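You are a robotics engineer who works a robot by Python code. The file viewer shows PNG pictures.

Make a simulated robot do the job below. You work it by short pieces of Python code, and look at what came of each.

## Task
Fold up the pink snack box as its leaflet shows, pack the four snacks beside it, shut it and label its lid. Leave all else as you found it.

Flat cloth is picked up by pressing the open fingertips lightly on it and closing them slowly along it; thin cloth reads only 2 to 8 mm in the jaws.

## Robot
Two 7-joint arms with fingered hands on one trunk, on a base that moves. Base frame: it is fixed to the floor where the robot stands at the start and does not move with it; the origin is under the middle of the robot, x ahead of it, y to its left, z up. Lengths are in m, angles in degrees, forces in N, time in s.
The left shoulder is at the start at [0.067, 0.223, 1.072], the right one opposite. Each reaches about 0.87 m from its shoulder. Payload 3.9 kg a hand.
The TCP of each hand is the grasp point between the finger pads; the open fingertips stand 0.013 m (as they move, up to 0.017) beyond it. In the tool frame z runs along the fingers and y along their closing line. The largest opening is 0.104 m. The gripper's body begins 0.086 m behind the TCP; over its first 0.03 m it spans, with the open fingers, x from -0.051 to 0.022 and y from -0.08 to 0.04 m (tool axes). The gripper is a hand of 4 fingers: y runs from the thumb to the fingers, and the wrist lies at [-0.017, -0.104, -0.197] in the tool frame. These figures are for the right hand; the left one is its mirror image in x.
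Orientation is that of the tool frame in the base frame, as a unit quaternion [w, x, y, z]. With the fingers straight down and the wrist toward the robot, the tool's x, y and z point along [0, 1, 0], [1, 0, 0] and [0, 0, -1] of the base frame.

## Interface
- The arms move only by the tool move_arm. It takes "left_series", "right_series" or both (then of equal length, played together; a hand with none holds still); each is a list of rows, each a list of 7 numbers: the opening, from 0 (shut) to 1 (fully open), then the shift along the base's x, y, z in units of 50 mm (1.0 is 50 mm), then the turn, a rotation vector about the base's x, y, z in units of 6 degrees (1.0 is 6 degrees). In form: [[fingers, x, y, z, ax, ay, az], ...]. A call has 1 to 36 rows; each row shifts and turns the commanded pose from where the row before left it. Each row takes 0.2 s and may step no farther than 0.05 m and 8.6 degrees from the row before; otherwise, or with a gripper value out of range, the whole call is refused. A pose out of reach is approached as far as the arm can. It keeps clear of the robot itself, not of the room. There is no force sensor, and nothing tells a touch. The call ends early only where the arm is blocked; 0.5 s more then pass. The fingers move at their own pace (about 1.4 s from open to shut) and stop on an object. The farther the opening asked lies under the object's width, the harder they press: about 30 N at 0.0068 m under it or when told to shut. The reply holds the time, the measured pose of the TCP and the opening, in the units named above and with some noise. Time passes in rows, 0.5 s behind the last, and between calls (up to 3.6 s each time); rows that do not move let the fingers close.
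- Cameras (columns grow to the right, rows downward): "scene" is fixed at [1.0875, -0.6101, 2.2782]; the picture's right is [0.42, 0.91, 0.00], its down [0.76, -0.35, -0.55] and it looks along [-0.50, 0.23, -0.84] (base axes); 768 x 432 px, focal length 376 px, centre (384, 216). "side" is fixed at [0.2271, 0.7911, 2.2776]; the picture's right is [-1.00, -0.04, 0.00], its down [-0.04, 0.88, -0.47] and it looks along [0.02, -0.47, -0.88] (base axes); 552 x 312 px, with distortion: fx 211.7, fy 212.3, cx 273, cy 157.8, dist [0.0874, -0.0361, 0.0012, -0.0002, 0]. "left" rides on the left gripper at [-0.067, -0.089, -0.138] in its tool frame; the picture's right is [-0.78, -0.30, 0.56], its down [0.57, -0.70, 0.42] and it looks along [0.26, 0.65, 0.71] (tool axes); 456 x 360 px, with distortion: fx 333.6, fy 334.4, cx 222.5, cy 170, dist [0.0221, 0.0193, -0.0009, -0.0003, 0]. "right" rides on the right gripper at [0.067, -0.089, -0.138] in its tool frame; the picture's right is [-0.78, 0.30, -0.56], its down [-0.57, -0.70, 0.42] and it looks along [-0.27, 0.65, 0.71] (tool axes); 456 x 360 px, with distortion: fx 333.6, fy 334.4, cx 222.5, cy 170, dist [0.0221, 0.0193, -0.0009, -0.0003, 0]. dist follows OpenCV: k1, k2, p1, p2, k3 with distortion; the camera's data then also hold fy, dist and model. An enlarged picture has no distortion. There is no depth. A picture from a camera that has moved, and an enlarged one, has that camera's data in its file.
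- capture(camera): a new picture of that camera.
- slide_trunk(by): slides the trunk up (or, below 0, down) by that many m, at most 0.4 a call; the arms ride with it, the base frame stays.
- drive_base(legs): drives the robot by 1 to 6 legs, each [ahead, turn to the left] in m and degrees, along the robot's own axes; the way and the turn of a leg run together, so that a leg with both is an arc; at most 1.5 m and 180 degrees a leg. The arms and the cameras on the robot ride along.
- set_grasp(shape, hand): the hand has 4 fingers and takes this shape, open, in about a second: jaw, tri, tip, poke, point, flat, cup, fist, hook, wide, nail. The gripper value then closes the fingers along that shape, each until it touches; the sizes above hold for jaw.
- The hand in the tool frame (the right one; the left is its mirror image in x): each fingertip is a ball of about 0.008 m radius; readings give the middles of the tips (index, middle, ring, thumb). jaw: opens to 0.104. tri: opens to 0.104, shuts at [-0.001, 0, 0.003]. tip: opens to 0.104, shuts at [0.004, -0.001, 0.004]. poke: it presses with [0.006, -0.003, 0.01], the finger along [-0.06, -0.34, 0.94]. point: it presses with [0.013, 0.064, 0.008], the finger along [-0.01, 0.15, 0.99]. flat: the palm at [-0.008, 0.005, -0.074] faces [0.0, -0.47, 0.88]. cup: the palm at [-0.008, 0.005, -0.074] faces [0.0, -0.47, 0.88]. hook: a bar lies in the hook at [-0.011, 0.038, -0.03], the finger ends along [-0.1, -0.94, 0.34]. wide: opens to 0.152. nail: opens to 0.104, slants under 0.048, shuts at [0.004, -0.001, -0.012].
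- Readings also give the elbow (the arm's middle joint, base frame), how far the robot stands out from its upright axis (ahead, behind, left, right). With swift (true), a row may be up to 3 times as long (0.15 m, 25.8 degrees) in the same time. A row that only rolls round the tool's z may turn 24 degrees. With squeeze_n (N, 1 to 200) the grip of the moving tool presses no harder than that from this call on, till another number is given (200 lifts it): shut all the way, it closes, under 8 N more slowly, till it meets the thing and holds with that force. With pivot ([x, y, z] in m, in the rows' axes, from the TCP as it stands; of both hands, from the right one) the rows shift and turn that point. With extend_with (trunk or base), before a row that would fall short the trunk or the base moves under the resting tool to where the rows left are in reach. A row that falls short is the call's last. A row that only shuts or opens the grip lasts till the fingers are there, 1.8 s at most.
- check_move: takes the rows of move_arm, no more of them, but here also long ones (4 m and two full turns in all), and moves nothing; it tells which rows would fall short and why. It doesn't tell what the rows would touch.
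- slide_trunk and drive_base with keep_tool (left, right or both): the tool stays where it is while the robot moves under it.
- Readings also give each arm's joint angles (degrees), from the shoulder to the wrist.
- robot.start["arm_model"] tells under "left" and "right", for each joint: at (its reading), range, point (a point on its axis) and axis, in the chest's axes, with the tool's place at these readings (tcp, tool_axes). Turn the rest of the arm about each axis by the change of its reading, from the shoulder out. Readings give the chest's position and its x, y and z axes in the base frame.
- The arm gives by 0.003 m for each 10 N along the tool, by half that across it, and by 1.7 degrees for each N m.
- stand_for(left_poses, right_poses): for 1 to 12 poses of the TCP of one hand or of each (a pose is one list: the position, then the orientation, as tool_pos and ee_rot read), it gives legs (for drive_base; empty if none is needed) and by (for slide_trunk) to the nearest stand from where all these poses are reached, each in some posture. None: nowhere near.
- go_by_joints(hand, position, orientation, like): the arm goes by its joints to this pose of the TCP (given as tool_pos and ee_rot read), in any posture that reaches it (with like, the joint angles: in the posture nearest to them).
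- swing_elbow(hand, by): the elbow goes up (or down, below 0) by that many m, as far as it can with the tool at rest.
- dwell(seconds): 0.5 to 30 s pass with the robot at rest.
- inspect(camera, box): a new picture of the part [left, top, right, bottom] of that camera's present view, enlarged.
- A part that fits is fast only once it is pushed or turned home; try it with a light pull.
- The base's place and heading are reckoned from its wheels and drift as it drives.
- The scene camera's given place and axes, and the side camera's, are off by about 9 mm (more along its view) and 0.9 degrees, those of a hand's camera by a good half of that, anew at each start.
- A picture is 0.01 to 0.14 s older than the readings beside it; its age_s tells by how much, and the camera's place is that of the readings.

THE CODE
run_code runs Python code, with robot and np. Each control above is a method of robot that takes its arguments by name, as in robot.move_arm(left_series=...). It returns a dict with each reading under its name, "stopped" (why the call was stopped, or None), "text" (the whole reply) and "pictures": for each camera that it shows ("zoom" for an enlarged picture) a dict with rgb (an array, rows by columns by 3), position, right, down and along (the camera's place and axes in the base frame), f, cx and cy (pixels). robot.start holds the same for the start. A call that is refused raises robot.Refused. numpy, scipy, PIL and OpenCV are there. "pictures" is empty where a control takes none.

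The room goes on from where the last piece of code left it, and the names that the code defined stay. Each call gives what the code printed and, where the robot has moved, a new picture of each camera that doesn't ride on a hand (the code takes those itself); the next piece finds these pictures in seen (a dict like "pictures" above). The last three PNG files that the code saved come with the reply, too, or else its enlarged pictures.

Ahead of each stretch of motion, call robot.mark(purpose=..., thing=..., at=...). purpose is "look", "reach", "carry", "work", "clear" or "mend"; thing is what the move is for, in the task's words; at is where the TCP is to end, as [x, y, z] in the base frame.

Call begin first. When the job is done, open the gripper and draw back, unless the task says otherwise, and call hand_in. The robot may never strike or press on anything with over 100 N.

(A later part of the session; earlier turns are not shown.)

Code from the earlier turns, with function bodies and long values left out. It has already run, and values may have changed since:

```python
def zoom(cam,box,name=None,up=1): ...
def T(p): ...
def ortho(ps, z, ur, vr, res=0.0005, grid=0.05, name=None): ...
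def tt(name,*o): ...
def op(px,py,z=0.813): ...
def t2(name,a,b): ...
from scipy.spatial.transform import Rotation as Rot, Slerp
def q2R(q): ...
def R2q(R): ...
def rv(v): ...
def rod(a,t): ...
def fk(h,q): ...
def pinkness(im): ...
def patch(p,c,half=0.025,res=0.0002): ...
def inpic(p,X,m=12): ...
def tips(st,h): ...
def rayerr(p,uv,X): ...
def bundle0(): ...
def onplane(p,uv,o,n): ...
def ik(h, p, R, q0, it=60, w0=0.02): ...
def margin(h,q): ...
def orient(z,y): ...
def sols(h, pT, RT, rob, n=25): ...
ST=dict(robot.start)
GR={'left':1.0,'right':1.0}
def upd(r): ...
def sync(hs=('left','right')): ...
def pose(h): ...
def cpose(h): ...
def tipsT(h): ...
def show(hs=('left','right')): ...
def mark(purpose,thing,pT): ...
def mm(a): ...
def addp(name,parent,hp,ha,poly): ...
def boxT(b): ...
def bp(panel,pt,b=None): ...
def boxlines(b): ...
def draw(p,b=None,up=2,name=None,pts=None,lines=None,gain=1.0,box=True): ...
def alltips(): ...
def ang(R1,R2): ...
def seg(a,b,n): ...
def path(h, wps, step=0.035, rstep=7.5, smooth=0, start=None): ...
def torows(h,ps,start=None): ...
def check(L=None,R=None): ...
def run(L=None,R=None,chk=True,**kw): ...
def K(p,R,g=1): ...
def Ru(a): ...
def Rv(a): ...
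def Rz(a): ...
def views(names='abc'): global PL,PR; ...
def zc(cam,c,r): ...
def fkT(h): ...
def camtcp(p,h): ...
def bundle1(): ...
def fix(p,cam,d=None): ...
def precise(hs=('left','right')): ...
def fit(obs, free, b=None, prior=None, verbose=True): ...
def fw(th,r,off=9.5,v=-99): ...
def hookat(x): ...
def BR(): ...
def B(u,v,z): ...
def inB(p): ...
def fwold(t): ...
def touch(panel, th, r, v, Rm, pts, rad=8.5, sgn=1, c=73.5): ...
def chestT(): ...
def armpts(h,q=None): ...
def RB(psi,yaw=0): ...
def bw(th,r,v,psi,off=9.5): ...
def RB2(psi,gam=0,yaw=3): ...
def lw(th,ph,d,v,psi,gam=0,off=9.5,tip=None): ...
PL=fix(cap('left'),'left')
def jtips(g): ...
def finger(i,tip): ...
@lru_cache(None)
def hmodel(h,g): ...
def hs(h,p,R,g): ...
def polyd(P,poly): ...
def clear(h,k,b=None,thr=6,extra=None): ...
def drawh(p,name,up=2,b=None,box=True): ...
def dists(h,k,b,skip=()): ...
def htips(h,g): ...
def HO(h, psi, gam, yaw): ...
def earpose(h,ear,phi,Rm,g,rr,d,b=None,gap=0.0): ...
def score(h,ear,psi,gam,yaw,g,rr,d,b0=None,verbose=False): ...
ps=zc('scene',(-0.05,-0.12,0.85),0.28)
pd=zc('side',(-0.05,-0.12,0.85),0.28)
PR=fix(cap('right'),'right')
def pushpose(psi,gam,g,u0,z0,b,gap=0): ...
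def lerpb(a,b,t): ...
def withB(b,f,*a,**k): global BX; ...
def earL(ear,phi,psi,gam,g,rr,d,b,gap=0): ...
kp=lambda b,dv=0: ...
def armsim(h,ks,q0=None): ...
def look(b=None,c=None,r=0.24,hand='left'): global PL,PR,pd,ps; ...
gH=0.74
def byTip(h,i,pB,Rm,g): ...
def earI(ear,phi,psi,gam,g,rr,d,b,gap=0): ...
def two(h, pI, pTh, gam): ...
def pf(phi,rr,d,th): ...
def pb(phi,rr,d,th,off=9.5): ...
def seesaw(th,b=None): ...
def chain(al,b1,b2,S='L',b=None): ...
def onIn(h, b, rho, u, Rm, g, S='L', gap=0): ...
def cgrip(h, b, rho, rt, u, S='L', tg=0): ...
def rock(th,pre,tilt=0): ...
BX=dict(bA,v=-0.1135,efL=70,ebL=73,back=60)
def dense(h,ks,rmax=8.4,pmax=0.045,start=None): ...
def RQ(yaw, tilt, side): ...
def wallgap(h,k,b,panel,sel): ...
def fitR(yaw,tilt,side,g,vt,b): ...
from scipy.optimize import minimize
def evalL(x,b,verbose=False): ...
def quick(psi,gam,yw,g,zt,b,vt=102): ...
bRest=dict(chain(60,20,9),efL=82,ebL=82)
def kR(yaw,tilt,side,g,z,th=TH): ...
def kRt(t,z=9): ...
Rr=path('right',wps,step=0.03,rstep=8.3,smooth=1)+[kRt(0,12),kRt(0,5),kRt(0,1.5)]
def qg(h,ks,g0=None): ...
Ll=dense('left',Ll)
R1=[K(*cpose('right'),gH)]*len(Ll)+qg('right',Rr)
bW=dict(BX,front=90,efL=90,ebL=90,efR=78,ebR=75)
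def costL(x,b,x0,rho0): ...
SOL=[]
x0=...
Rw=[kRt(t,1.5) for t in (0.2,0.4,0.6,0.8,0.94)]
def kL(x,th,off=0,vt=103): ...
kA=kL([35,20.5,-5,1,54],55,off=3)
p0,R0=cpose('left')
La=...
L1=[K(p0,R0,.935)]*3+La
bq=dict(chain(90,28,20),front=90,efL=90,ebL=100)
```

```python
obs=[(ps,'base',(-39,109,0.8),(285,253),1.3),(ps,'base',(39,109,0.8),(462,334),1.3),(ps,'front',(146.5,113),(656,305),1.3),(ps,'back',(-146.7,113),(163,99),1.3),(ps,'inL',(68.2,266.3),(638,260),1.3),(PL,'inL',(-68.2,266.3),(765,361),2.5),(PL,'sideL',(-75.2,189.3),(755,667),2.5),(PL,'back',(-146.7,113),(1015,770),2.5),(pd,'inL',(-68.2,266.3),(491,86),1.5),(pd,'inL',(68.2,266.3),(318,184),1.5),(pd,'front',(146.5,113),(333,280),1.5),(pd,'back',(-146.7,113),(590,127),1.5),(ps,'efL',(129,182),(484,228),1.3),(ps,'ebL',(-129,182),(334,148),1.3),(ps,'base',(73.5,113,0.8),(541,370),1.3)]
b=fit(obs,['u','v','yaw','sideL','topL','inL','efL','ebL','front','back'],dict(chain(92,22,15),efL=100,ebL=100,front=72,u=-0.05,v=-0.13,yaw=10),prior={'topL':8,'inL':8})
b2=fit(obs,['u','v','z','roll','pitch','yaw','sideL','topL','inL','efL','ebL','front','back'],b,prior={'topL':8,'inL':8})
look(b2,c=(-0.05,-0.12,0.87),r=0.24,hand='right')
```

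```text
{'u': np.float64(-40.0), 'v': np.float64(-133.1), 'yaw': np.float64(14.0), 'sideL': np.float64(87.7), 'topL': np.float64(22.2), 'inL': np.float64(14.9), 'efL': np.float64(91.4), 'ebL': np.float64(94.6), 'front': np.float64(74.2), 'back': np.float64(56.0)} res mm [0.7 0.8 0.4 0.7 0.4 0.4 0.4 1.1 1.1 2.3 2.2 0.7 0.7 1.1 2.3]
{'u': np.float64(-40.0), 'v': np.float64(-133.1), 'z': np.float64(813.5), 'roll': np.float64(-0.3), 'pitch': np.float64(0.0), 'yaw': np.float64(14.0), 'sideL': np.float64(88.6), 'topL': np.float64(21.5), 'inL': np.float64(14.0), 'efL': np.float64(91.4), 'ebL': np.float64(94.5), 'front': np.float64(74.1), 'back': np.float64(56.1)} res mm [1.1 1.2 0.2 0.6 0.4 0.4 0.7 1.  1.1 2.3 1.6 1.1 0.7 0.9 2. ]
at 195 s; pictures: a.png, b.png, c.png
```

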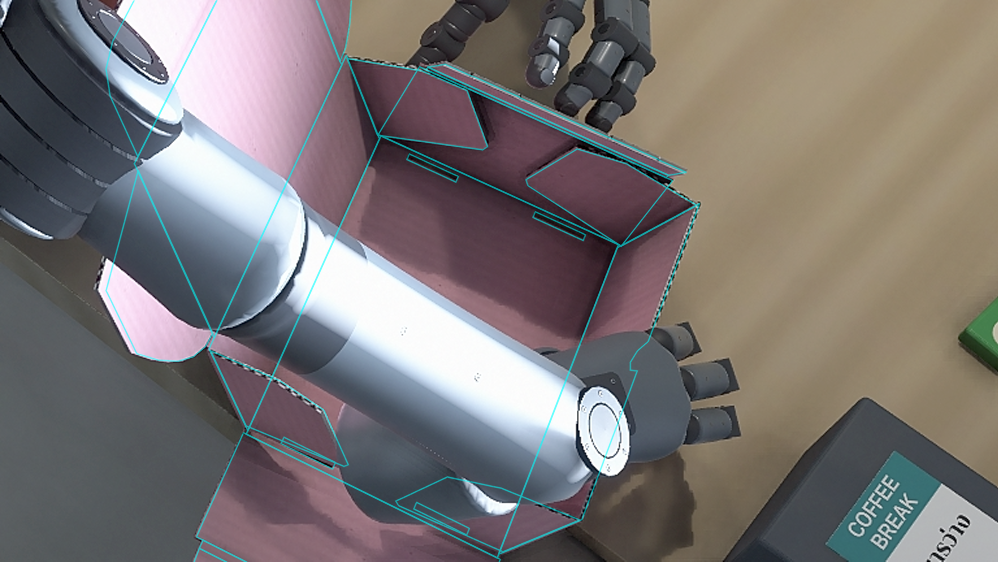

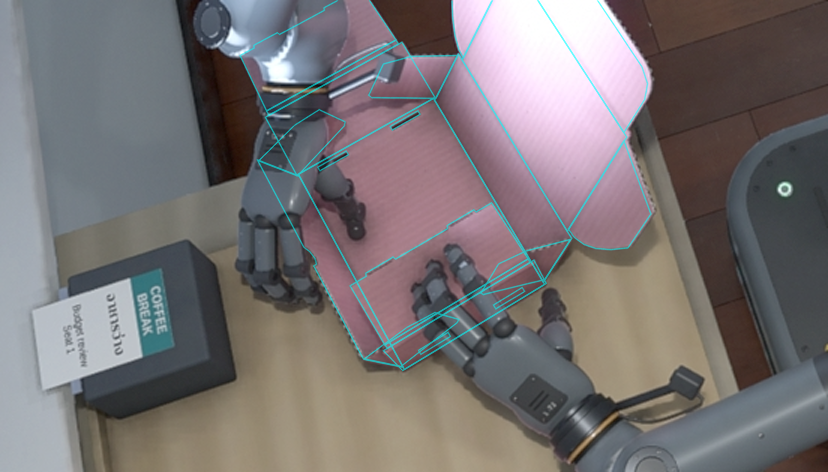

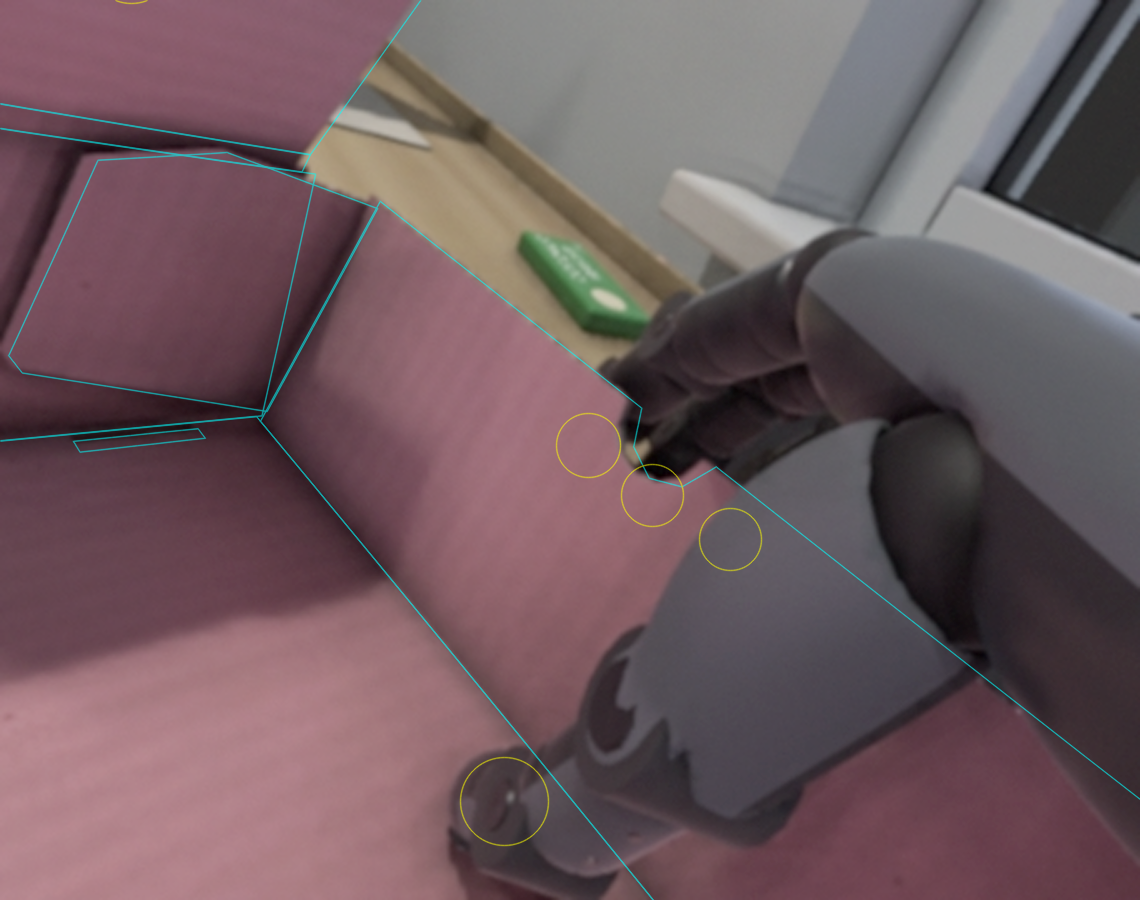

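```python
BX=dict(b,efR=78,ebR=75);bnow=dict(BX)
print(np.round(inB(tipsT('right'))),np.round(inB(tipsT('left'))))
pR,RR=cpose('right');thR=inB(pR+RR@htips('right',GR['right'])[3]);print('thumb cmd',np.round(thR,1),GR['right'])
bU=dict(chain(90,48,42),front=88,back=83,efL=90,ebL=90)
for yaw in (36,40,44):
  for tilt in (18,22):
    for g in (0.45,0.5,0.55,0.6):
        k=kR(yaw,tilt,20,g,9,(thR[0],thR[1]+3));d,n,Q=wallgap('right',k,bU,'front',('idx','mid','ring'))
        if abs(d)<2.5: print(yaw,tilt,g,round(d,1),n,np.round(Q),clear('right',k,bU,10))
bW=dict(BX,front=88,efL=90,ebL=90)
x0=SOL[3][0];SOL2=[]
for b1,b2,th,rho0 in ((26,18,74,43),(23,15,65,44),(21,13,55,45)):
    b_=dict(chain(89,b1,b2,b=bW),back=th)
    sim=np.vstack([x0]+[x0+d for d in np.diag([4,3,-5,0.06,3])])
    s=minimize(costL,x0,args=(b_,x0,rho0),method='Nelder-Mead',options=dict(initial_simplex=sim,maxfev=300,xatol=0.05,fatol=0.01))
    x0=s.x;k,gap,n,rho,uu,m=evalL(list(x0)+[103],b_);SOL2.insert(0,(x0,b_,k));print(89+b1+b2,th,np.round(x0,2),round(gap,1),n,round(rho),round(uu),round(m[0],1),m[1],m[2],np.round(inB(k[0])))
```

```text
[[107.  28.  47.]
 [121.  13.  39.]
 [136.  -5.  36.]
 [ 50. -24.  13.]] [[-20.  97. 135.]
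 [  1.  98. 124.]
 [ 21. 104. 112.]
 [-70. 144.  39.]]
thumb cmd [ 48.3 -30.4   1.5] 0.665
40 22 0.45 2.3 idxtip [109.  17. -11.] ['base/thumbtip 0', 'front/idxtip 2', 'BOARD/thumbtip 2']
44 18 0.45 0.5 idxtip [104.  20. -10.] ['base/thumbtip 0', 'front/idxtip 1', 'BOARD/thumbtip 2']
44 22 0.45 -0.8 idxtip [108.  19.  -8.] ['base/thumbtip 0', 'front/idxtip -1', 'BOARD/thumbtip 2']
44 22 0.5 2.3 idxtip [111.  23. -11.] ['base/thumbtip 0', 'front/idxtip 2', 'BOARD/thumbtip 2']
133 74 [36.07 16.94 -4.15  0.89 55.94] -0.1 ringtip 43 -6 6.9 BOARD wrist [-66.  94.  94.]
127 65 [ 38.16  17.01 -12.74   0.85  57.92] -0.1 midtip 45 -30 6.4 dustL thumb0 [-73. 100.  89.]
123 55 [ 38.89  16.11 -16.21   0.9   57.88] -0.1 midtip 39 -33 6.0 dustL thumb0 [-79. 103.  84.]
at 195 s; pictures: none, as the robot has not moved
```

```python
xA=[39,18,-16,0.93,56];kA=kL(xA,56,off=2.5);print(np.round(inB(kA[0]+htips('left',kA[2])@kA[1].T)))
p0,R0=cpose('left');S_=seg((p0,R0,1),kA,5)
La=[byTip('left',3,p,s[1],g) for p,s,g in zip(((-86,141,38),(-102,135,38),(-114,126,39),(-118,114,39)),S_,(1,1,0.965,0.93))]+[kA]
good=True
for k in La:
    R_,t_=boxT(BX)['inL'];c=clear('left',k,BX,5,extra=K(*pose('right'),GR['right']));print(np.round(inB(k[0])),c,np.round((k[0]+htips('left',k[2])[:3]@k[1].T-t_)@R_*1000).tolist())
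    good&=all(x.startswith('inL') or int(x.split()[-1])>=0 for x in c)
print(good)
```

```text
[[ -48.   90.  129.]
 [ -31.   98.  116.]
 [ -16.  112.  103.]
 [-115.  103.   40.]]
[-52. 124.  85.] ['inL/ringtip 5'] [[-30.0, 250.0, -19.0], [-9.0, 239.0, -14.0], [10.0, 225.0, -14.0]]
[-66. 122.  84.] [] [[-41.0, 249.0, -19.0], [-21.0, 237.0, -15.0], [-3.0, 222.0, -16.0]]
[-78. 117.  84.] ['inL/midtip 4'] [[-51.0, 249.0, -17.0], [-32.0, 235.0, -13.0], [-15.0, 219.0, -15.0]]
[-82. 109.  82.] ['inL/midtip -0'] [[-54.0, 249.0, -11.0], [-36.0, 234.0, -9.0], [-20.0, 217.0, -12.0]]
[-78. 101.  82.] ['back/thumbtip 3', 'ebL/thumb2 4', 'inL/midtip -3'] [[-48.0, 251.0, -7.0], [-31.0, 236.0, -6.0], [-16.0, 218.0, -10.0]]
True
at 195 s; pictures: none, as the robot has not moved
```

```python
mark('reach','back wall of the pink snack box, to hold it upright',La[-1][0])
ok=run(L=dense('left',La));show();look(BX,c=(-0.07,-0.06,0.87),r=0.18)
```

```text
t 196.4 stopped None robot [0.1648, 0.0657, 22.0] chest [0.1624, 0.0659, 1.2014]
left jaw p [-0.1403 -0.0528  0.8975] err mm [-0.5  0.8  1.7] rot err [ 0.1 -0.   0.3] w 0.0914 q [-29.8, 11.2, -3.8, 122.7, 115.0, -36.8, -62.7] elb [-0.64  0.12  0.94]
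   tips [[-109.5, -56.8, 944.8], [-95.1, -43.4, 930.8], [-81.5, -27.6, 918.9], [-177.4, -61.1, 855.1]]
right jaw p [ 0.037  -0.1194  0.8408] err mm [-2.3  1.8  7.8] rot err [-0.1  0.3 -0.2] w 0.0707 q [87.5, 34.1, -117.5, 63.6, -143.4, -27.7, -96.4] elb [-0.21 -0.43  1.21]
   tips [[53.4, -82.2, 856.5], [70.7, -92.7, 849.1], [89.0, -106.7, 845.9], [11.6, -148.4, 825.5]]
at 196 s; pictures: scene, side, a.png, b.png, c.png
```

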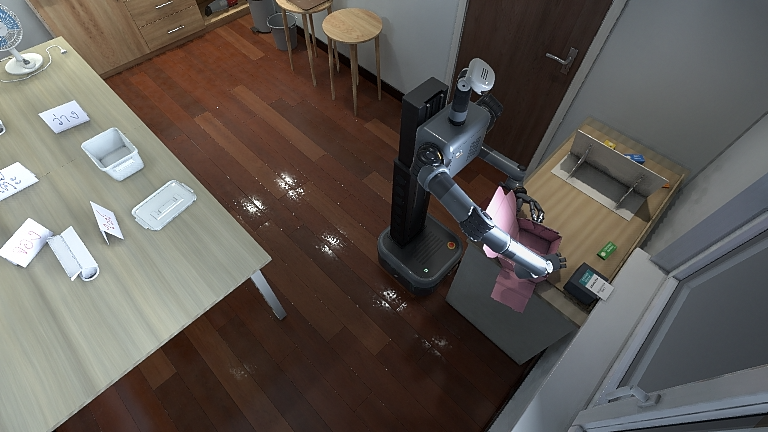

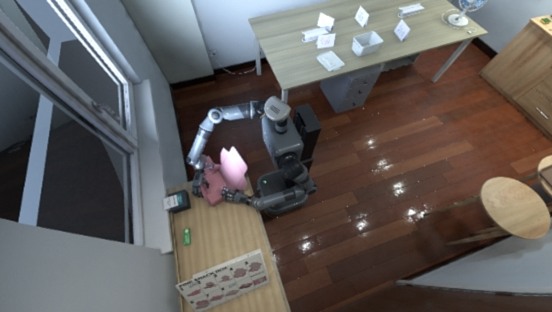

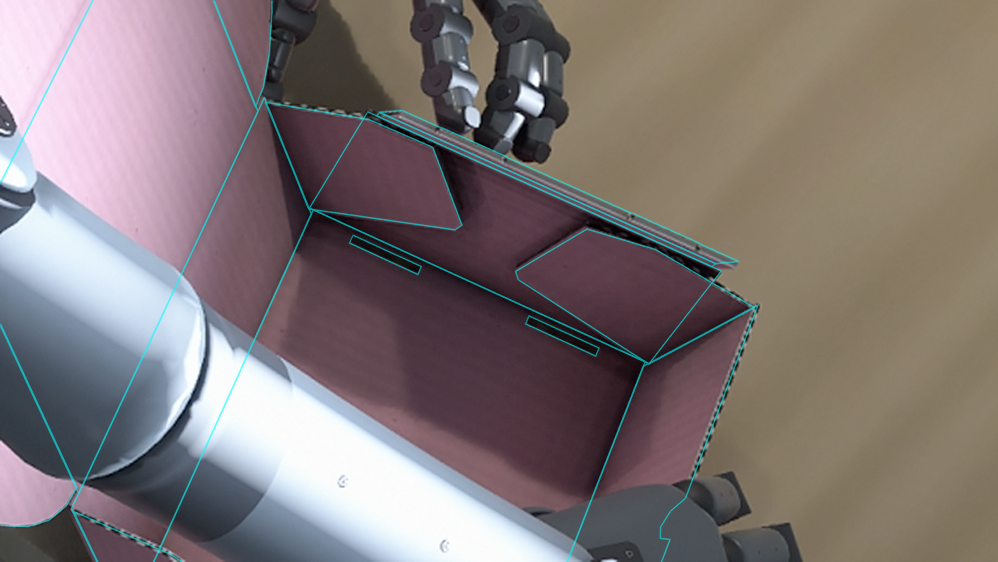

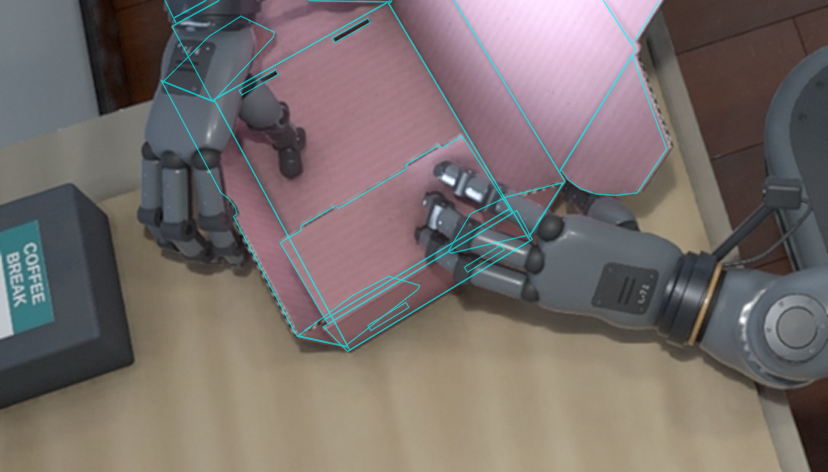

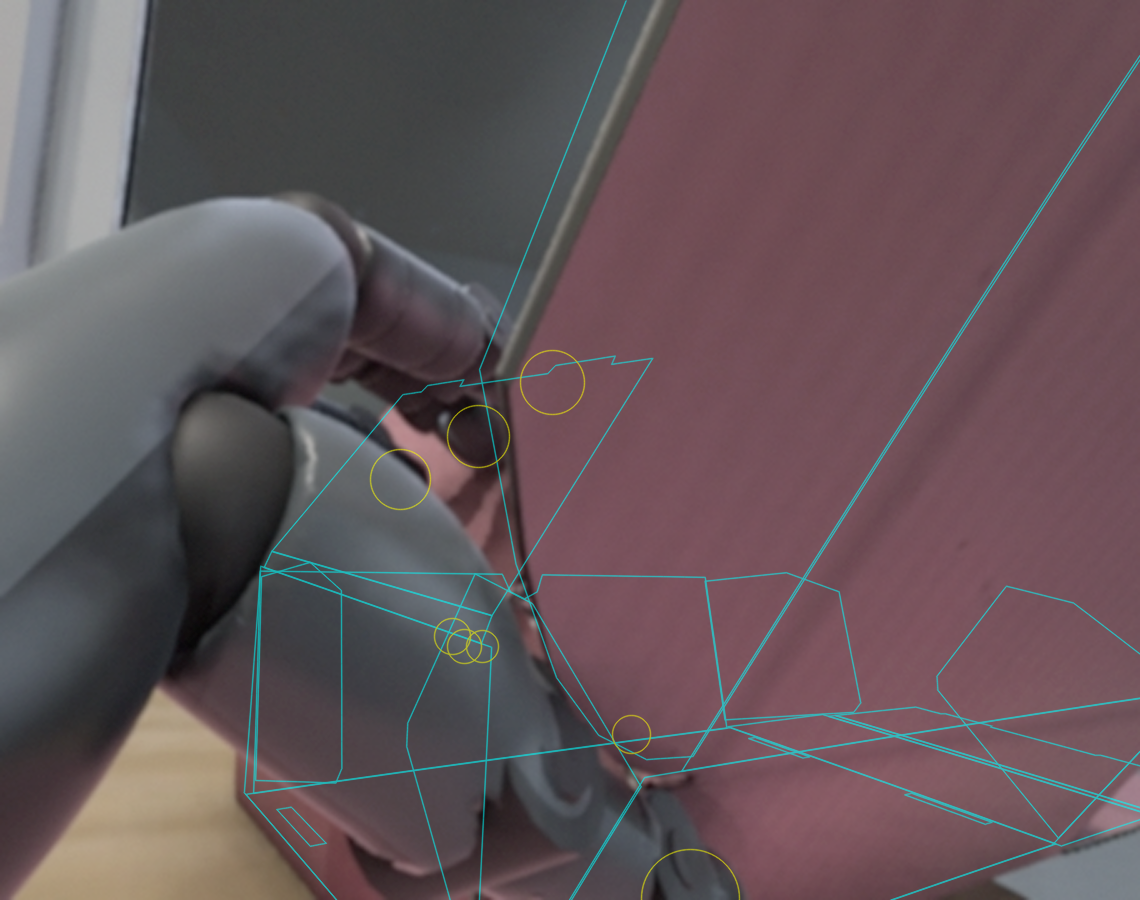

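```python
Lp=[kL(x,th) for x,th in (([38.5,18,-14,0.93,56.5],60),([38,18,-10.5,0.89,57],66),([37,18.3,-6.5,0.89,56.5],71.5),([37,18.8,-2.5,0.89,55],77),([38.2,19.4,0.5,0.855,53.6],81),([38.4,19.6,1.5,0.855,53.4],83))]
pR,RR=cpose('right');thT=pR+RR@htips('right',GR['right'])[3];R1=RQ(43,23,20);w=Rot.from_matrix(R1@RR.T).as_rotvec()
Rp=[]
for t,g in ((0,0.665),(0.2,0.625),(0.4,0.585),(0.6,0.545),(0.8,0.505),(1,0.47)):
    Rm=rv(w*t)@RR;Rp.append(K(thT-Rm@htips('right',g)[3],Rm,g))
print(clear('right',Rp[-1],bU,8),np.degrees(np.linalg.norm(w)))
mark('work','front and back walls of the pink snack box, hold them upright',Lp[-1][0])
ok=run(dense('left',Lp),Rp);show();bq=dict(chain(90,32,23),front=87,back=83,efL=90,ebL=90);look(bq,c=(-0.06,-0.06,0.87),r=0.18)
```

```text
['base/thumbtip -8', 'front/idxtip 1', 'BOARD/thumbtip -6', 'CAB/thumbtip 6'] 6.810417151125322
t 198.1 stopped None robot [0.1648, 0.0657, 22.1] chest [0.162, 0.0658, 1.2005]
left jaw p [-0.1172 -0.0597  0.9043] err mm [ 0.4 -0.2 -0.5] rot err [ 0.4 -0.2  0.1] w 0.0876 q [-14.9, 20.8, -2.7, 113.5, 117.4, -48.5, -53.6] elb [-0.56  0.18  0.93]
   tips [[-94.9, -75.1, 940.7], [-76.4, -65.4, 932.9], [-59.8, -52.4, 921.3], [-144.1, -59.7, 871.6]]
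right jaw p [ 0.0301 -0.125   0.8355] err mm [-0.6  1.6  5.5] rot err [ 0.2 -0.4 -0.3] w 0.044 q [86.0, 32.7, -118.0, 59.2, -147.1, -36.2, -96.8] elb [-0.21 -0.42  1.2 ]
   tips [[38.0, -93.7, 847.6], [55.8, -102.9, 840.8], [73.6, -113.4, 838.4], [17.3, -141.7, 825.6]]
at 198 s; pictures: scene, side, a.png, b.png, c.png
```

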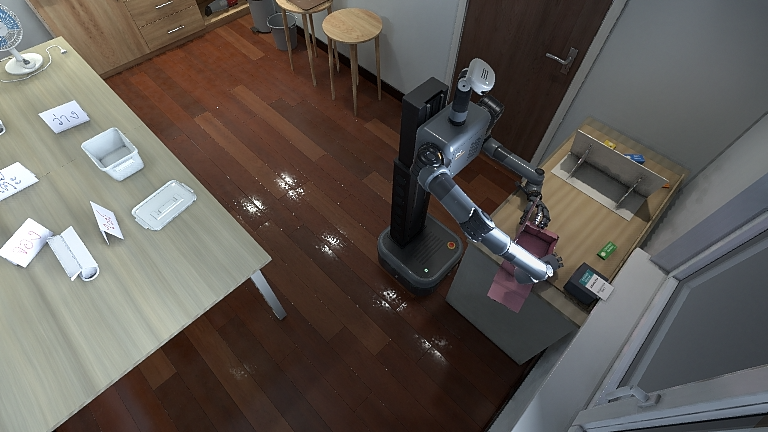

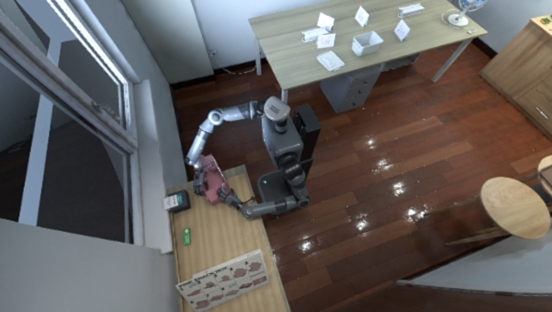

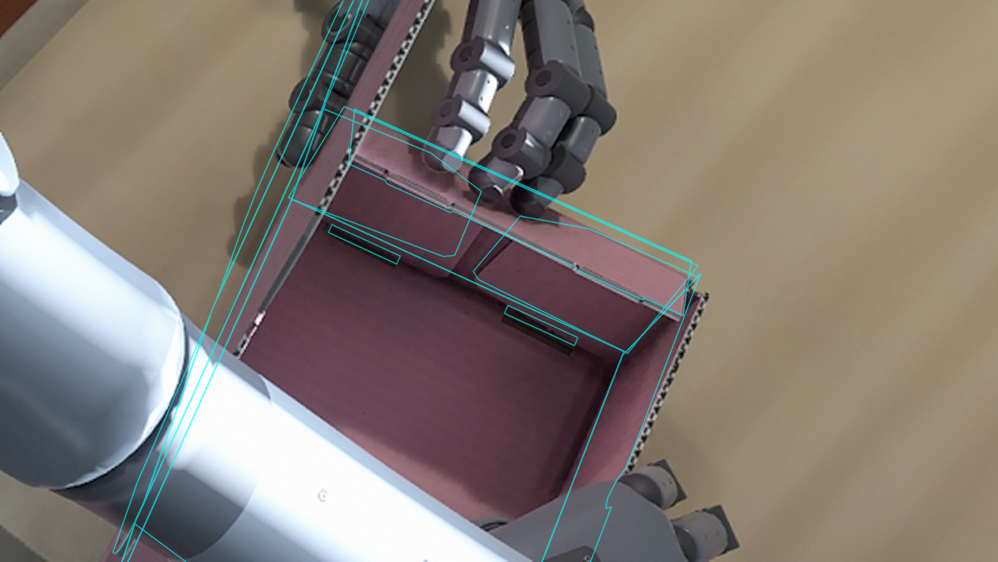

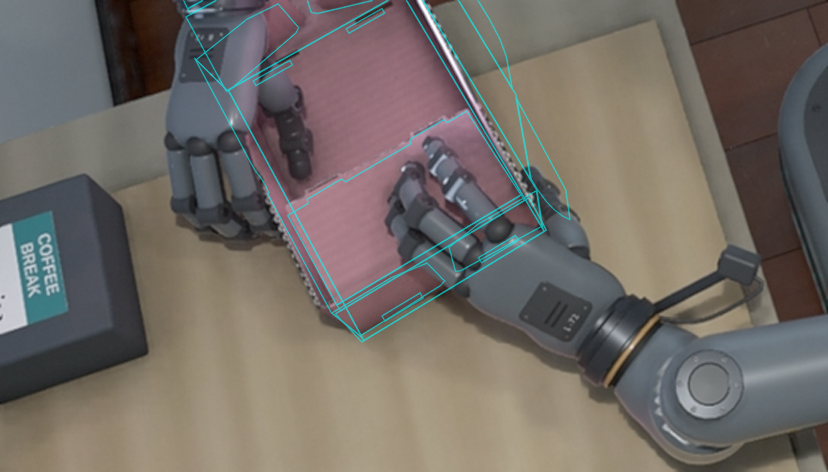

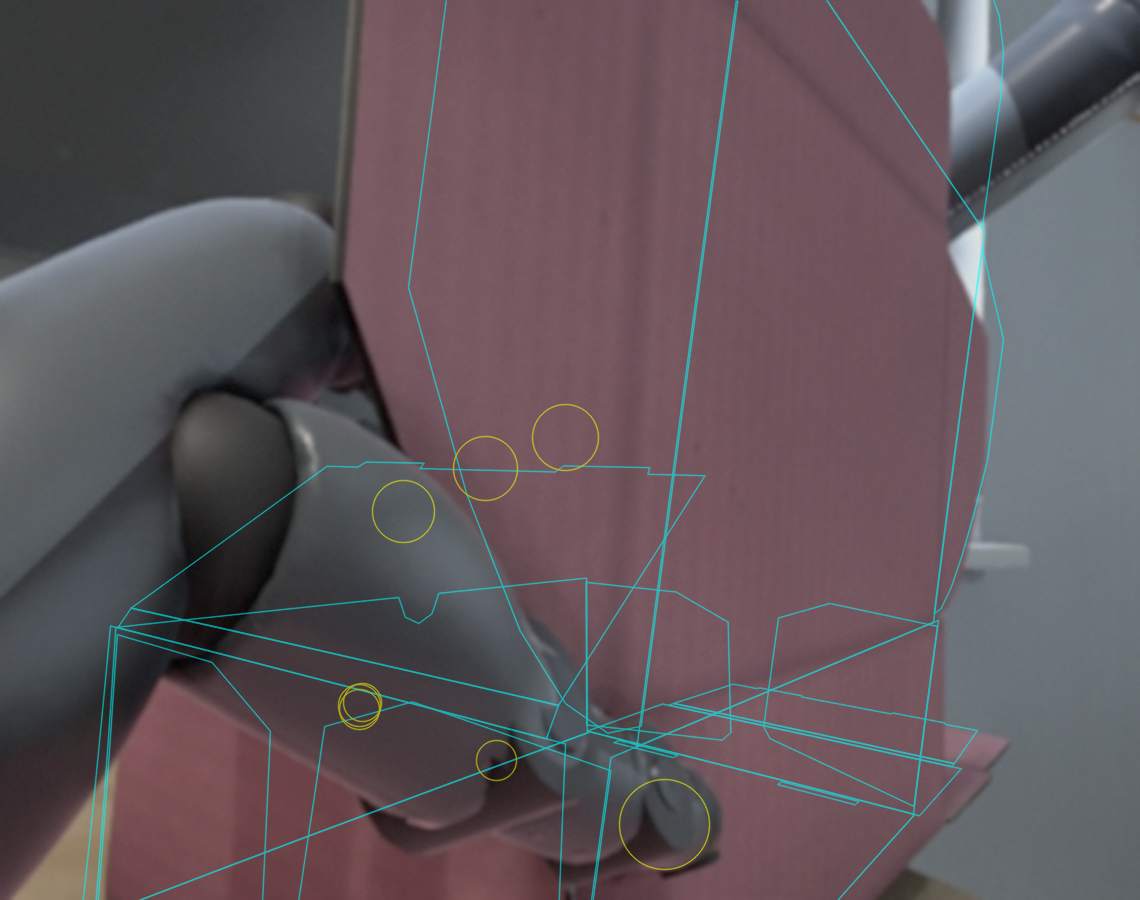

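```python
obs=[(ps,'front',(146.5,113),(706,294),1.3),(ps,'inL',(68.2,266.3),(681,319),1.3),(ps,'inL',(-68.2,266.3),(351,162),1.3),(ps,'base',(39,109,0.8),(535,335),1.3),(ps,'base',(73.5,113,0.8),(616,366),1.3),(PL,'dustL',(-210,168.5),(343,281),2.5),(PL,'back',(-146.7,-113),(943,617),2.5),(pd,'inL',(-68.2,266.3),(468,108),1.5),(pd,'inL',(68.2,266.3),(287,204),1.5),(pd,'base',(39,-109,0.8),(278,63),1.5),(pd,'base',(-39,-109,0.8),(371,15),1.5),(pd,'front',(146.5,113),(320,305),1.5),(ps,'ebL',(-77.3,178),(447,277),1.3)]
b=fit(obs,['u','v','yaw','sideL','topL','inL','ebL','front','back'],bq,prior={'topL':6,'inL':6})
look(b,c=(-0.06,-0.06,0.87),r=0.18,hand='right')
R_,t_=boxT(b)['inL'];print(np.round((tipsT('left')-t_)@R_*1000,1));print(np.round(withB(b,inB,tipsT('left'))),np.round(withB(b,inB,tipsT('right'))))
```

```text
{'u': np.float64(-41.8), 'v': np.float64(-138.1), 'yaw': np.float64(11.9), 'sideL': np.float64(90.5), 'topL': np.float64(30.3), 'inL': np.float64(21.3), 'ebL': np.float64(91.3), 'front': np.float64(84.2), 'back': np.float64(87.1)} res mm [0.9 0.8 1.6 1.3 1.7 1.7 0.7 1.1 2.5 0.8 1.4 1.5 3.7]
[[-38.9 255.9 -14.1]
 [-18.8 246.6 -11.4]
 [  0.2 232.2  -8. ]
 [-83.8 193.5  25. ]]
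[[-39.  73. 127.]
 [-19.  78. 119.]
 [  0.  88. 108.]
 [-84.  98.  58.]] [[ 87.  27.  34.]
 [103.  14.  27.]
 [118.   0.  25.]
 [ 57. -16.  12.]]
at 198 s; pictures: a.png, b.png, c.png
```

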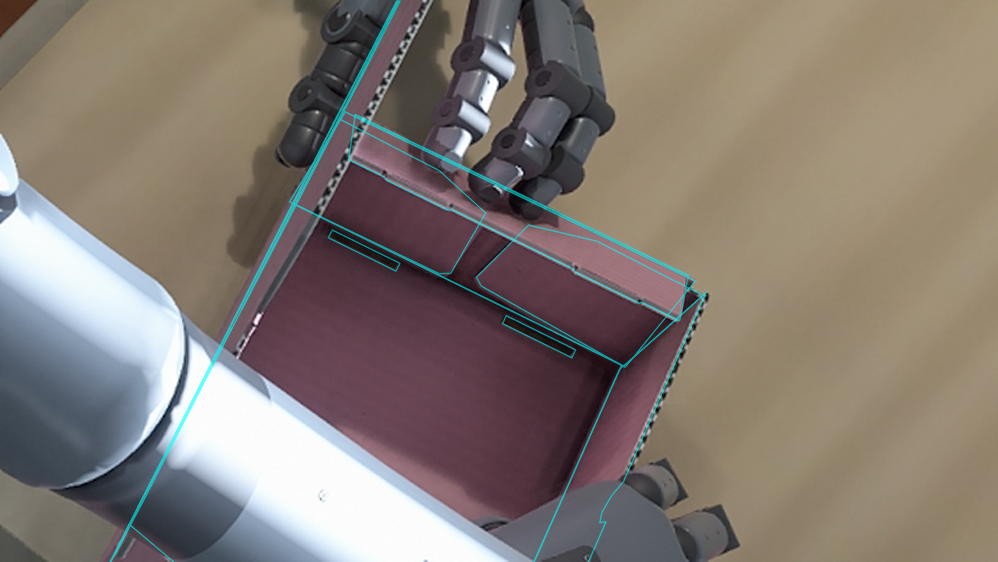

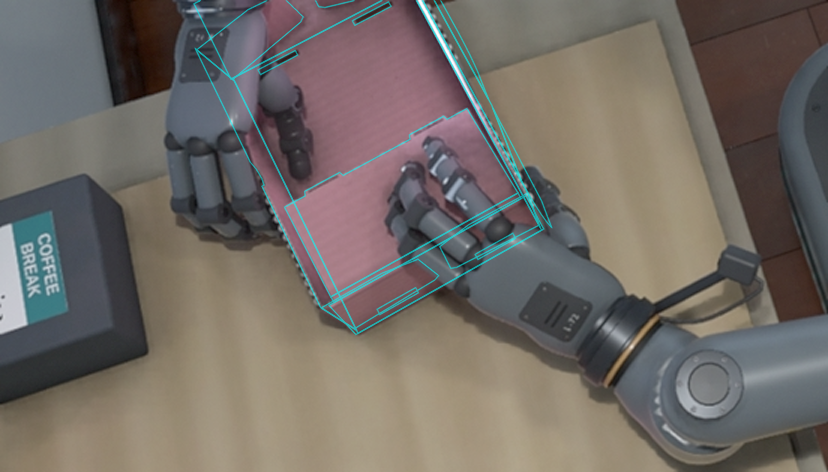

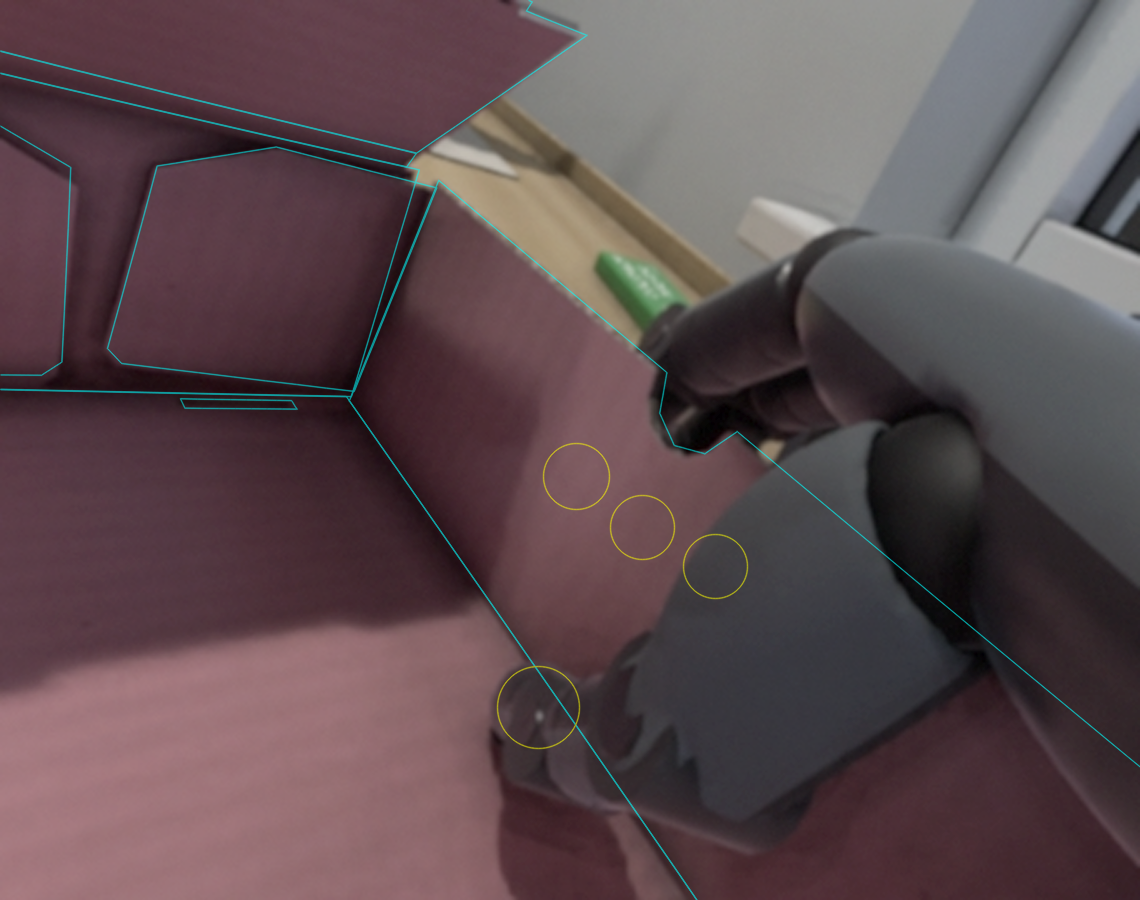

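```python
BX=dict(b,efL=91);bnow=dict(BX)
Lp=[kL(x,86,vt=102.5) for x in ([39.5,21,3.5,0.82,53],[41,23.5,6,0.785,51.6],[43,26.5,8.3,0.745,49.2],[46.4,26.4,10.3,0.70,46.8])]
for k,(b1,b2) in zip(Lp,((35,26),(41,32),(48,39),(54,46))):
    b_=chain(90,b1,b2);R_,t_=boxT(b_)['inL'];print(clear('left',k,b_,5,extra=K(*pose('right'),GR['right'])),clear('right',K(*pose('right'),GR['right']),b_,8),np.round((k[0]+htips('left',k[2])[2]@k[1].T-t_)@R_*1000))
pR,RR=cpose('right');Rp=[K(pR-[0,0,0.003],RR,GR['right'])]
mark('work','left inner wall of the pink snack box, roll it over the ears',Lp[-1][0])
ok=run(dense('left',Lp),Rp);show();bq=chain(90,54,46);look(bq,c=(-0.06,-0.06,0.87),r=0.18,hand='right')
```

```text
['back/thumb2 1', 'ebL/thumb2 2', 'sideL/thumb2 2', 'inL/ringtip -1'] ['base/thumbtip -2', 'front/idx0 -1', 'BOARD/thumbtip -0', 'CAB/thumbtip 12'] [  2. 238.  -8.]
['back/thumb2 1', 'ebL/thumb2 2', 'sideL/thumb2 2', 'inL/ringtip 1'] ['base/thumbtip -2', 'front/idx0 -1', 'BOARD/thumbtip -0', 'CAB/thumbtip 12'] [  0. 237. -10.]
['back/thumb2 1', 'ebL/thumb2 2', 'sideL/thumb2 2', 'inL/ringtip 2'] ['base/thumbtip -2', 'front/idx0 -1', 'BOARD/thumbtip -0', 'CAB/thumbtip 12'] [ -2. 235. -11.]
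['back/thumbtip 1', 'ebL/thumb2 2', 'sideL/thumb2 2', 'inL/ringtip 1'] ['base/thumbtip -2', 'front/idx0 -1', 'BOARD/thumbtip -0', 'CAB/thumbtip 12'] [ -3. 232. -10.]
t 199.6 stopped None robot [0.1647, 0.0657, 22.0] chest [0.1625, 0.0647, 1.2001]
left jaw p [-0.1179 -0.0665  0.889 ] err mm [-3.   0.1  0.7] rot err [ 0.3 -0.3 -0.1] w 0.0324 q [-9.0, 28.8, -7.5, 112.0, 111.9, -48.8, -40.6] elb [-0.53  0.21  0.94]
   tips [[-110.0, -77.1, 903.7], [-91.9, -72.6, 896.6], [-62.5, -68.6, 895.3], [-132.9, -63.3, 879.6]]
right jaw p [ 0.031  -0.1284  0.8305] err mm [ 0.3 -1.8  3.5] rot err [-0.4 -0.2 -0.5] w 0.0369 q [85.8, 32.5, -118.3, 58.8, -147.3, -36.0, -96.5] elb [-0.2  -0.42  1.2 ]
   tips [[35.1, -105.9, 839.7], [52.9, -113.5, 834.9], [72.0, -120.8, 830.7], [23.1, -138.6, 826.5]]
at 200 s; pictures: scene, side, a.png, b.png, c.png
```

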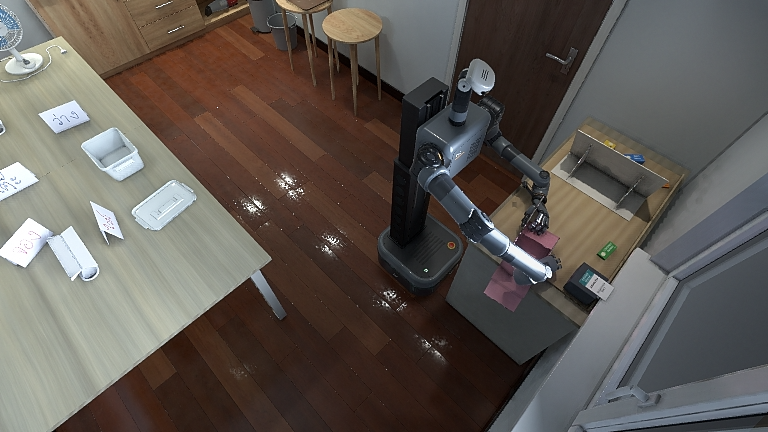

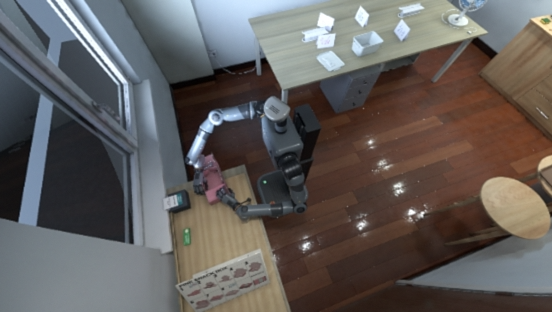

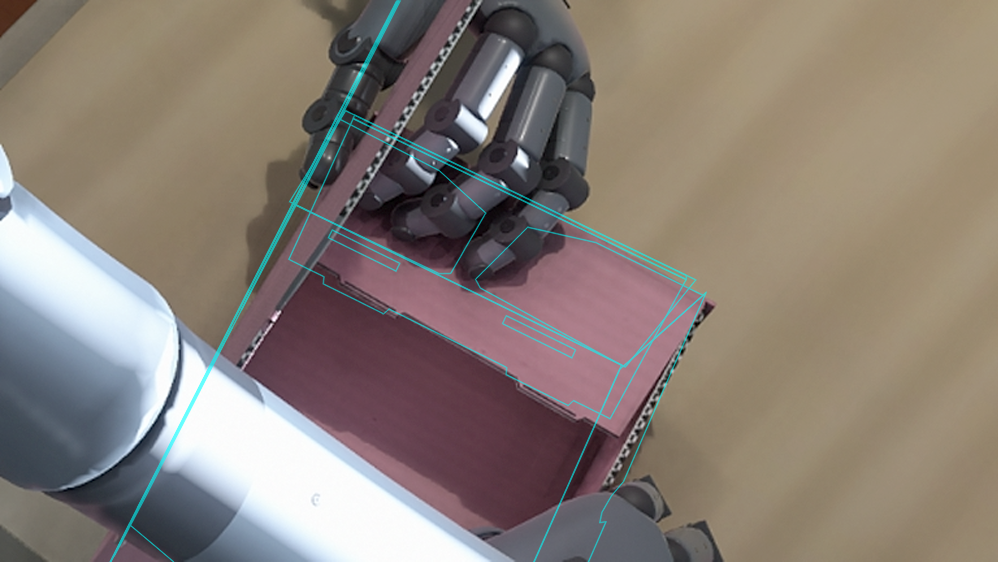

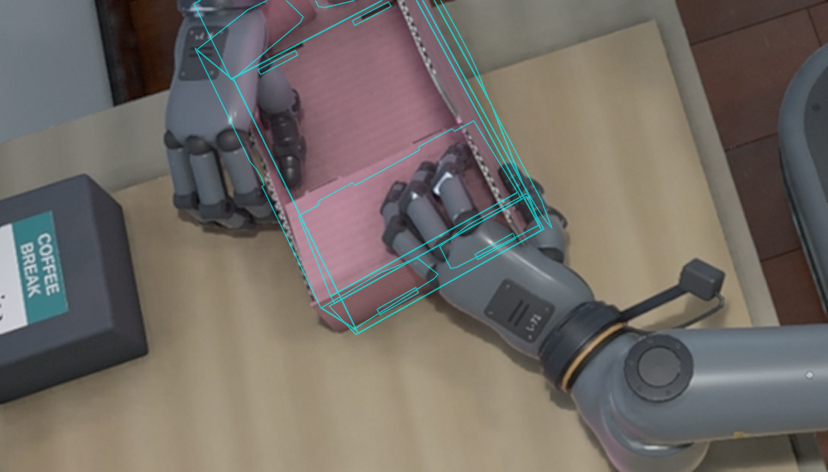

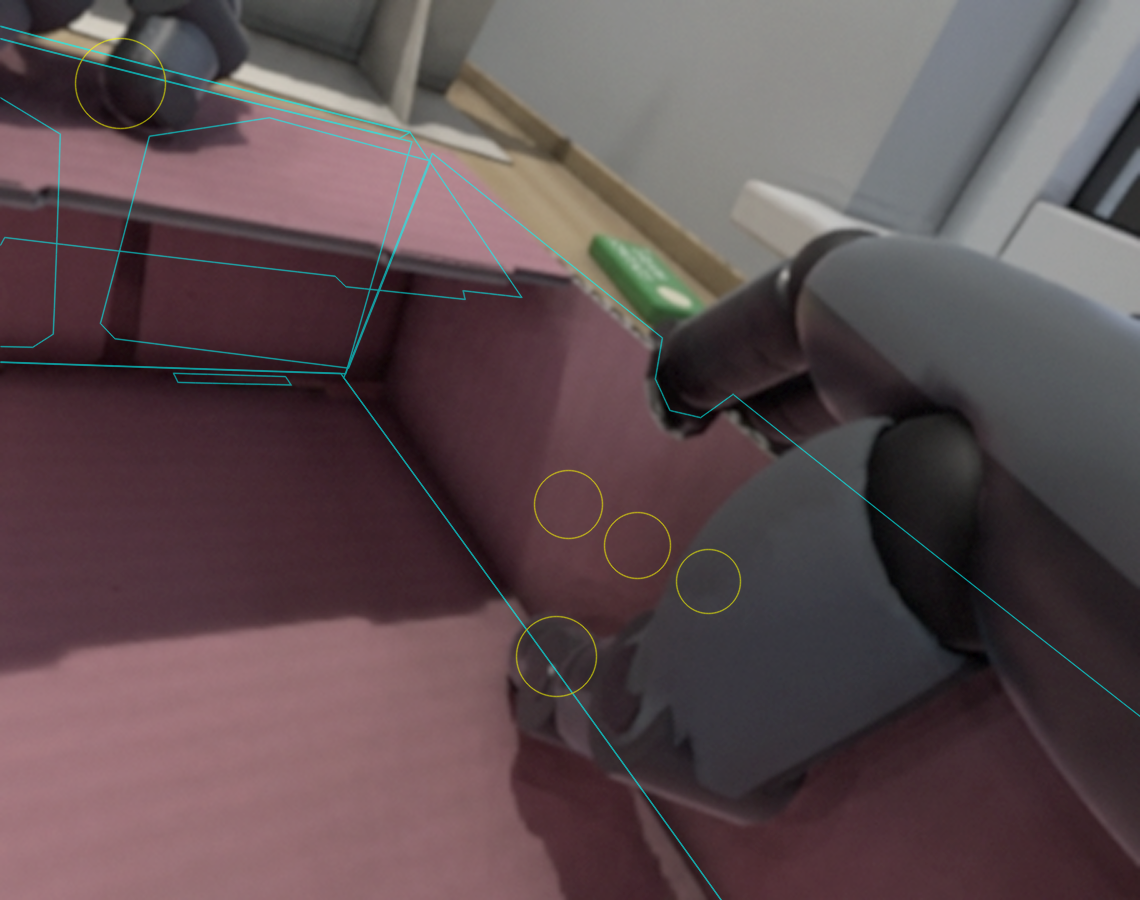

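```python
print({k:v for k,v in ST.items() if k not in('pictures','text')})
print(ST['text'])
obs=[(ps,'front',(146.5,113),(711,305),1.3),(ps,'inL',(68.2,266.3),(613,433),1.3),(ps,'inL',(-68.2,266.3),(318,263),1.3),(PR,'inL',(68.2,266.3),(572,279),2.5),(PR,'base',(73.5,113,0.8),(385,381),2.5),(PR,'front',(139,0),(690,433),2.5),(pd,'inL',(68.2,266.3),(284,207),1.5),(pd,'base',(39,-109,0.8),(283,57),1.5),(pd,'base',(-39,-109,0.8),(377,11),1.5),(pd,'sideL',(75.2,115.5),(342,330),1.5),(ps,'dustL',(-262,168.5),(478,2),1.3),(ps,'dustL',(-285,104.5),(342,219),1.3)]
b=fit(obs[:10],['u','v','yaw','sideL','topL','inL','front'],dict(chain(90,50,40),front=90,back=92),prior={'topL':6,'inL':6})
look(b,c=(-0.06,-0.06,0.87),r=0.18,hand='left')
z=fix(zoom('right',[150,40,290,170]),'right');draw(z,b,name='b.png',up=1.5,gain=1.8)
```

```text
{'stopped': None, 'clock': 199.6, 'left_tool_pos': [0.5615, 0.3158, 0.889], 'left_ee_rot': [0.515, 0.698, 0.487, -0.102], 'left_width': 0.0324, 'left_shape': 'jaw', 'left_fingertips': [[-0.0077, 0.0179, 0.0031], [0.0107, 0.0254, 0.0027], [0.0331, 0.0449, 0.0005], [-0.0032, -0.0177, 0.001]], 'left_joint angles': [-9.0, 28.8, -7.5, 112.0, 111.9, -48.8, -40.6], 'left_elbow': [0.0761, 0.4215, 0.9441], 'right_tool_pos': [0.7227, 0.3143, 0.8305], 'right_ee_rot': [-0.147, 0.062, 0.965, 0.21], 'right_width': 0.0369, 'right_shape': 'jaw', 'right_fingertips': [[0.0085, 0.023, 0.0027], [-0.0113, 0.0243, 0.0017], [-0.032, 0.0267, 0.0003], [0.0013, -0.0134, -0.0009]], 'right_joint angles': [85.8, 32.5, -118.3, 58.8, -147.3, -36.0, -96.5], 'right_elbow': [0.616, -0.0485, 1.1999], 'trunk travel left (down, up)': [-0.654, 0.286], 'robot x, y, heading': [0.1647, 0.0657, 22.0], 'stands out': [0.682, 0.243, 0.43, 0.356], 'chest position': [0.1625, 0.0647, 1.2001], 'chest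 axes': [[0.9267, 0.3759, 0.0012], [-0.3759, 0.9267, 0.0001], [-0.0011, -0.0005, 1.0]], 'arm_model': {'left': {'at': [-9.14, 51.96, 44.91, 134.8, 68.28, -102.2, 12.97], 'range': [[-66.0, 170.0], [-23.0, 147.0], [-147.0, 147.0], [2.0, 144.0], [-164.0, 164.0], [-115.0, 115.0], [-172.0, 172.0]], 'point': [[0.0699, 0.1534, 0.0001], [0.0666, 0.2228, 0.0004], [0.0553, 0.2909, -0.0522], [0.0516, 0.4637, -0.1617], [0.134, 0.4662, -0.0843], [0.2918, 0.4753, 0.0961], [0.3249, 0.4753, 0.0521]], 'axis': [[0.0, -0.9553, -0.2956], [0.9873, 0.0469, -0.1515], [0.1303, -0.7846, 0.6062], [0.633, -0.4047, -0.66], [-0.6333, 0.2195, -0.7421], [-0.1793, -0.9745, -0.1352], [-0.6019, -0.0001, 0.7986]], 'slides': [False, False, False, False, False, False, False], 'tcp': [0.3963, 0.4585, -0.1005], 'tool_axes': [[0.0, 1.0, 0.0001], [1.0, 0.0, 0.0001], [0.0001, 0.0001, -1.0]]}, 'right': {'at': [84.35, 49.96, -57.73, 108.87, -116.68, 92.58, -107.3], 'range': [[-66.0, 170.0], [-23.0, 147.0], [-147.0, 147.0], [2.0, 144.0], [-164.0, 164.0], [-115.0, 115.0], [-172.0, 172.0]], 'point': [[0.0699, -0.1537, 0.0001], [0.0903, -0.2177, 0.0177], [0.1629, -0.2647, 0.0248], [0.3474, -0.3498, 0.0487], [0.3988, -0.2531, 0.0769], [0.4005, -0.0137, 0.0913], [0.4336, -0.0137, 0.0474]], 'axis': [[0.0, -0.9554, 0.2954], [-0.0983, -0.294, -0.9508], [0.8368, -0.5415, 0.081], [-0.2045, -0.172, 0.9636], [0.2101, 0.9538, 0.2148], [-0.7624, 0.2973, -0.5748], [0.602, 0.0, -0.7985]], 'slides': [False, False, False, False, False, False, False], 'tcp': [0.505, 0.0031, -0.1052], 'tool_axes': [[-0.0001, 1.0, 0.0], [1.0, 0.0001, 0.0002], [0.0002, 0.0, -1.0]]}}, "left joints allow a turn about the tool's z of": [160.0, -20.0], "right joints allow a turn about the tool's z of": [170.0, -40.0], 'taken': ''}
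clock: 199.6
left_tool_pos: [0.5615, 0.3158, 0.889]
left_ee_rot: [0.515, 0.698, 0.487, -0.102]
left_width: 0.0324
left_shape: jaw
left_fingertips: [[-0.0077, 0.0179, 0.0031], [0.0107, 0.0254, 0.0027], [0.0331, 0.0449, 0.0005], [-0.0032, -0.0177, 0.001]]
left_joint angles: [-9.0, 28.8, -7.5, 112.0, 111.9, -48.8, -40.6]
left_elbow: [0.0761, 0.4215, 0.9441]
right_tool_pos: [0.7227, 0.3143, 0.8305]
right_ee_rot: [-0.147, 0.062, 0.965, 0.21]
right_width: 0.0369
right_shape: jaw
right_fingertips: [[0.0085, 0.023, 0.0027], [-0.0113, 0.0243, 0.0017], [-0.032, 0.0267, 0.0003], [0.0013, -0.0134, -0.0009]]
right_joint angles: [85.8, 32.5, -118.3, 58.8, -147.3, -36.0, -96.5]
right_elbow: [0.616, -0.0485, 1.1999]
left joints allow a turn about the tool's z of: [160.0, -20.0]
right joints allow a turn about the tool's z of: [170.0, -40.0]
trunk travel left (down, up): [-0.654, 0.286]
robot x, y, heading: [0.1647, 0.0657, 22.0]
stands out: [0.682, 0.243, 0.43, 0.356]
chest position: [0.1625, 0.0647, 1.2001]
chest axes: [[0.9267, 0.3759, 0.0012], [-0.3759, 0.9267, 0.0001], [-0.0011, -0.0005, 1.0]]
{'u': np.float64(-38.9), 'v': np.float64(-139.2), 'yaw': np.float64(8.3), 'sideL': np.float64(91.2), 'topL': np.float64(51.6), 'inL': np.float64(41.5), 'front': np.float64(89.0)} res mm [1.3 3.1 5.4 1.8 2.2 3.5 1.  2.2 0.5 3.1]
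at 200 s; pictures: a.png, c.png, b.png
```

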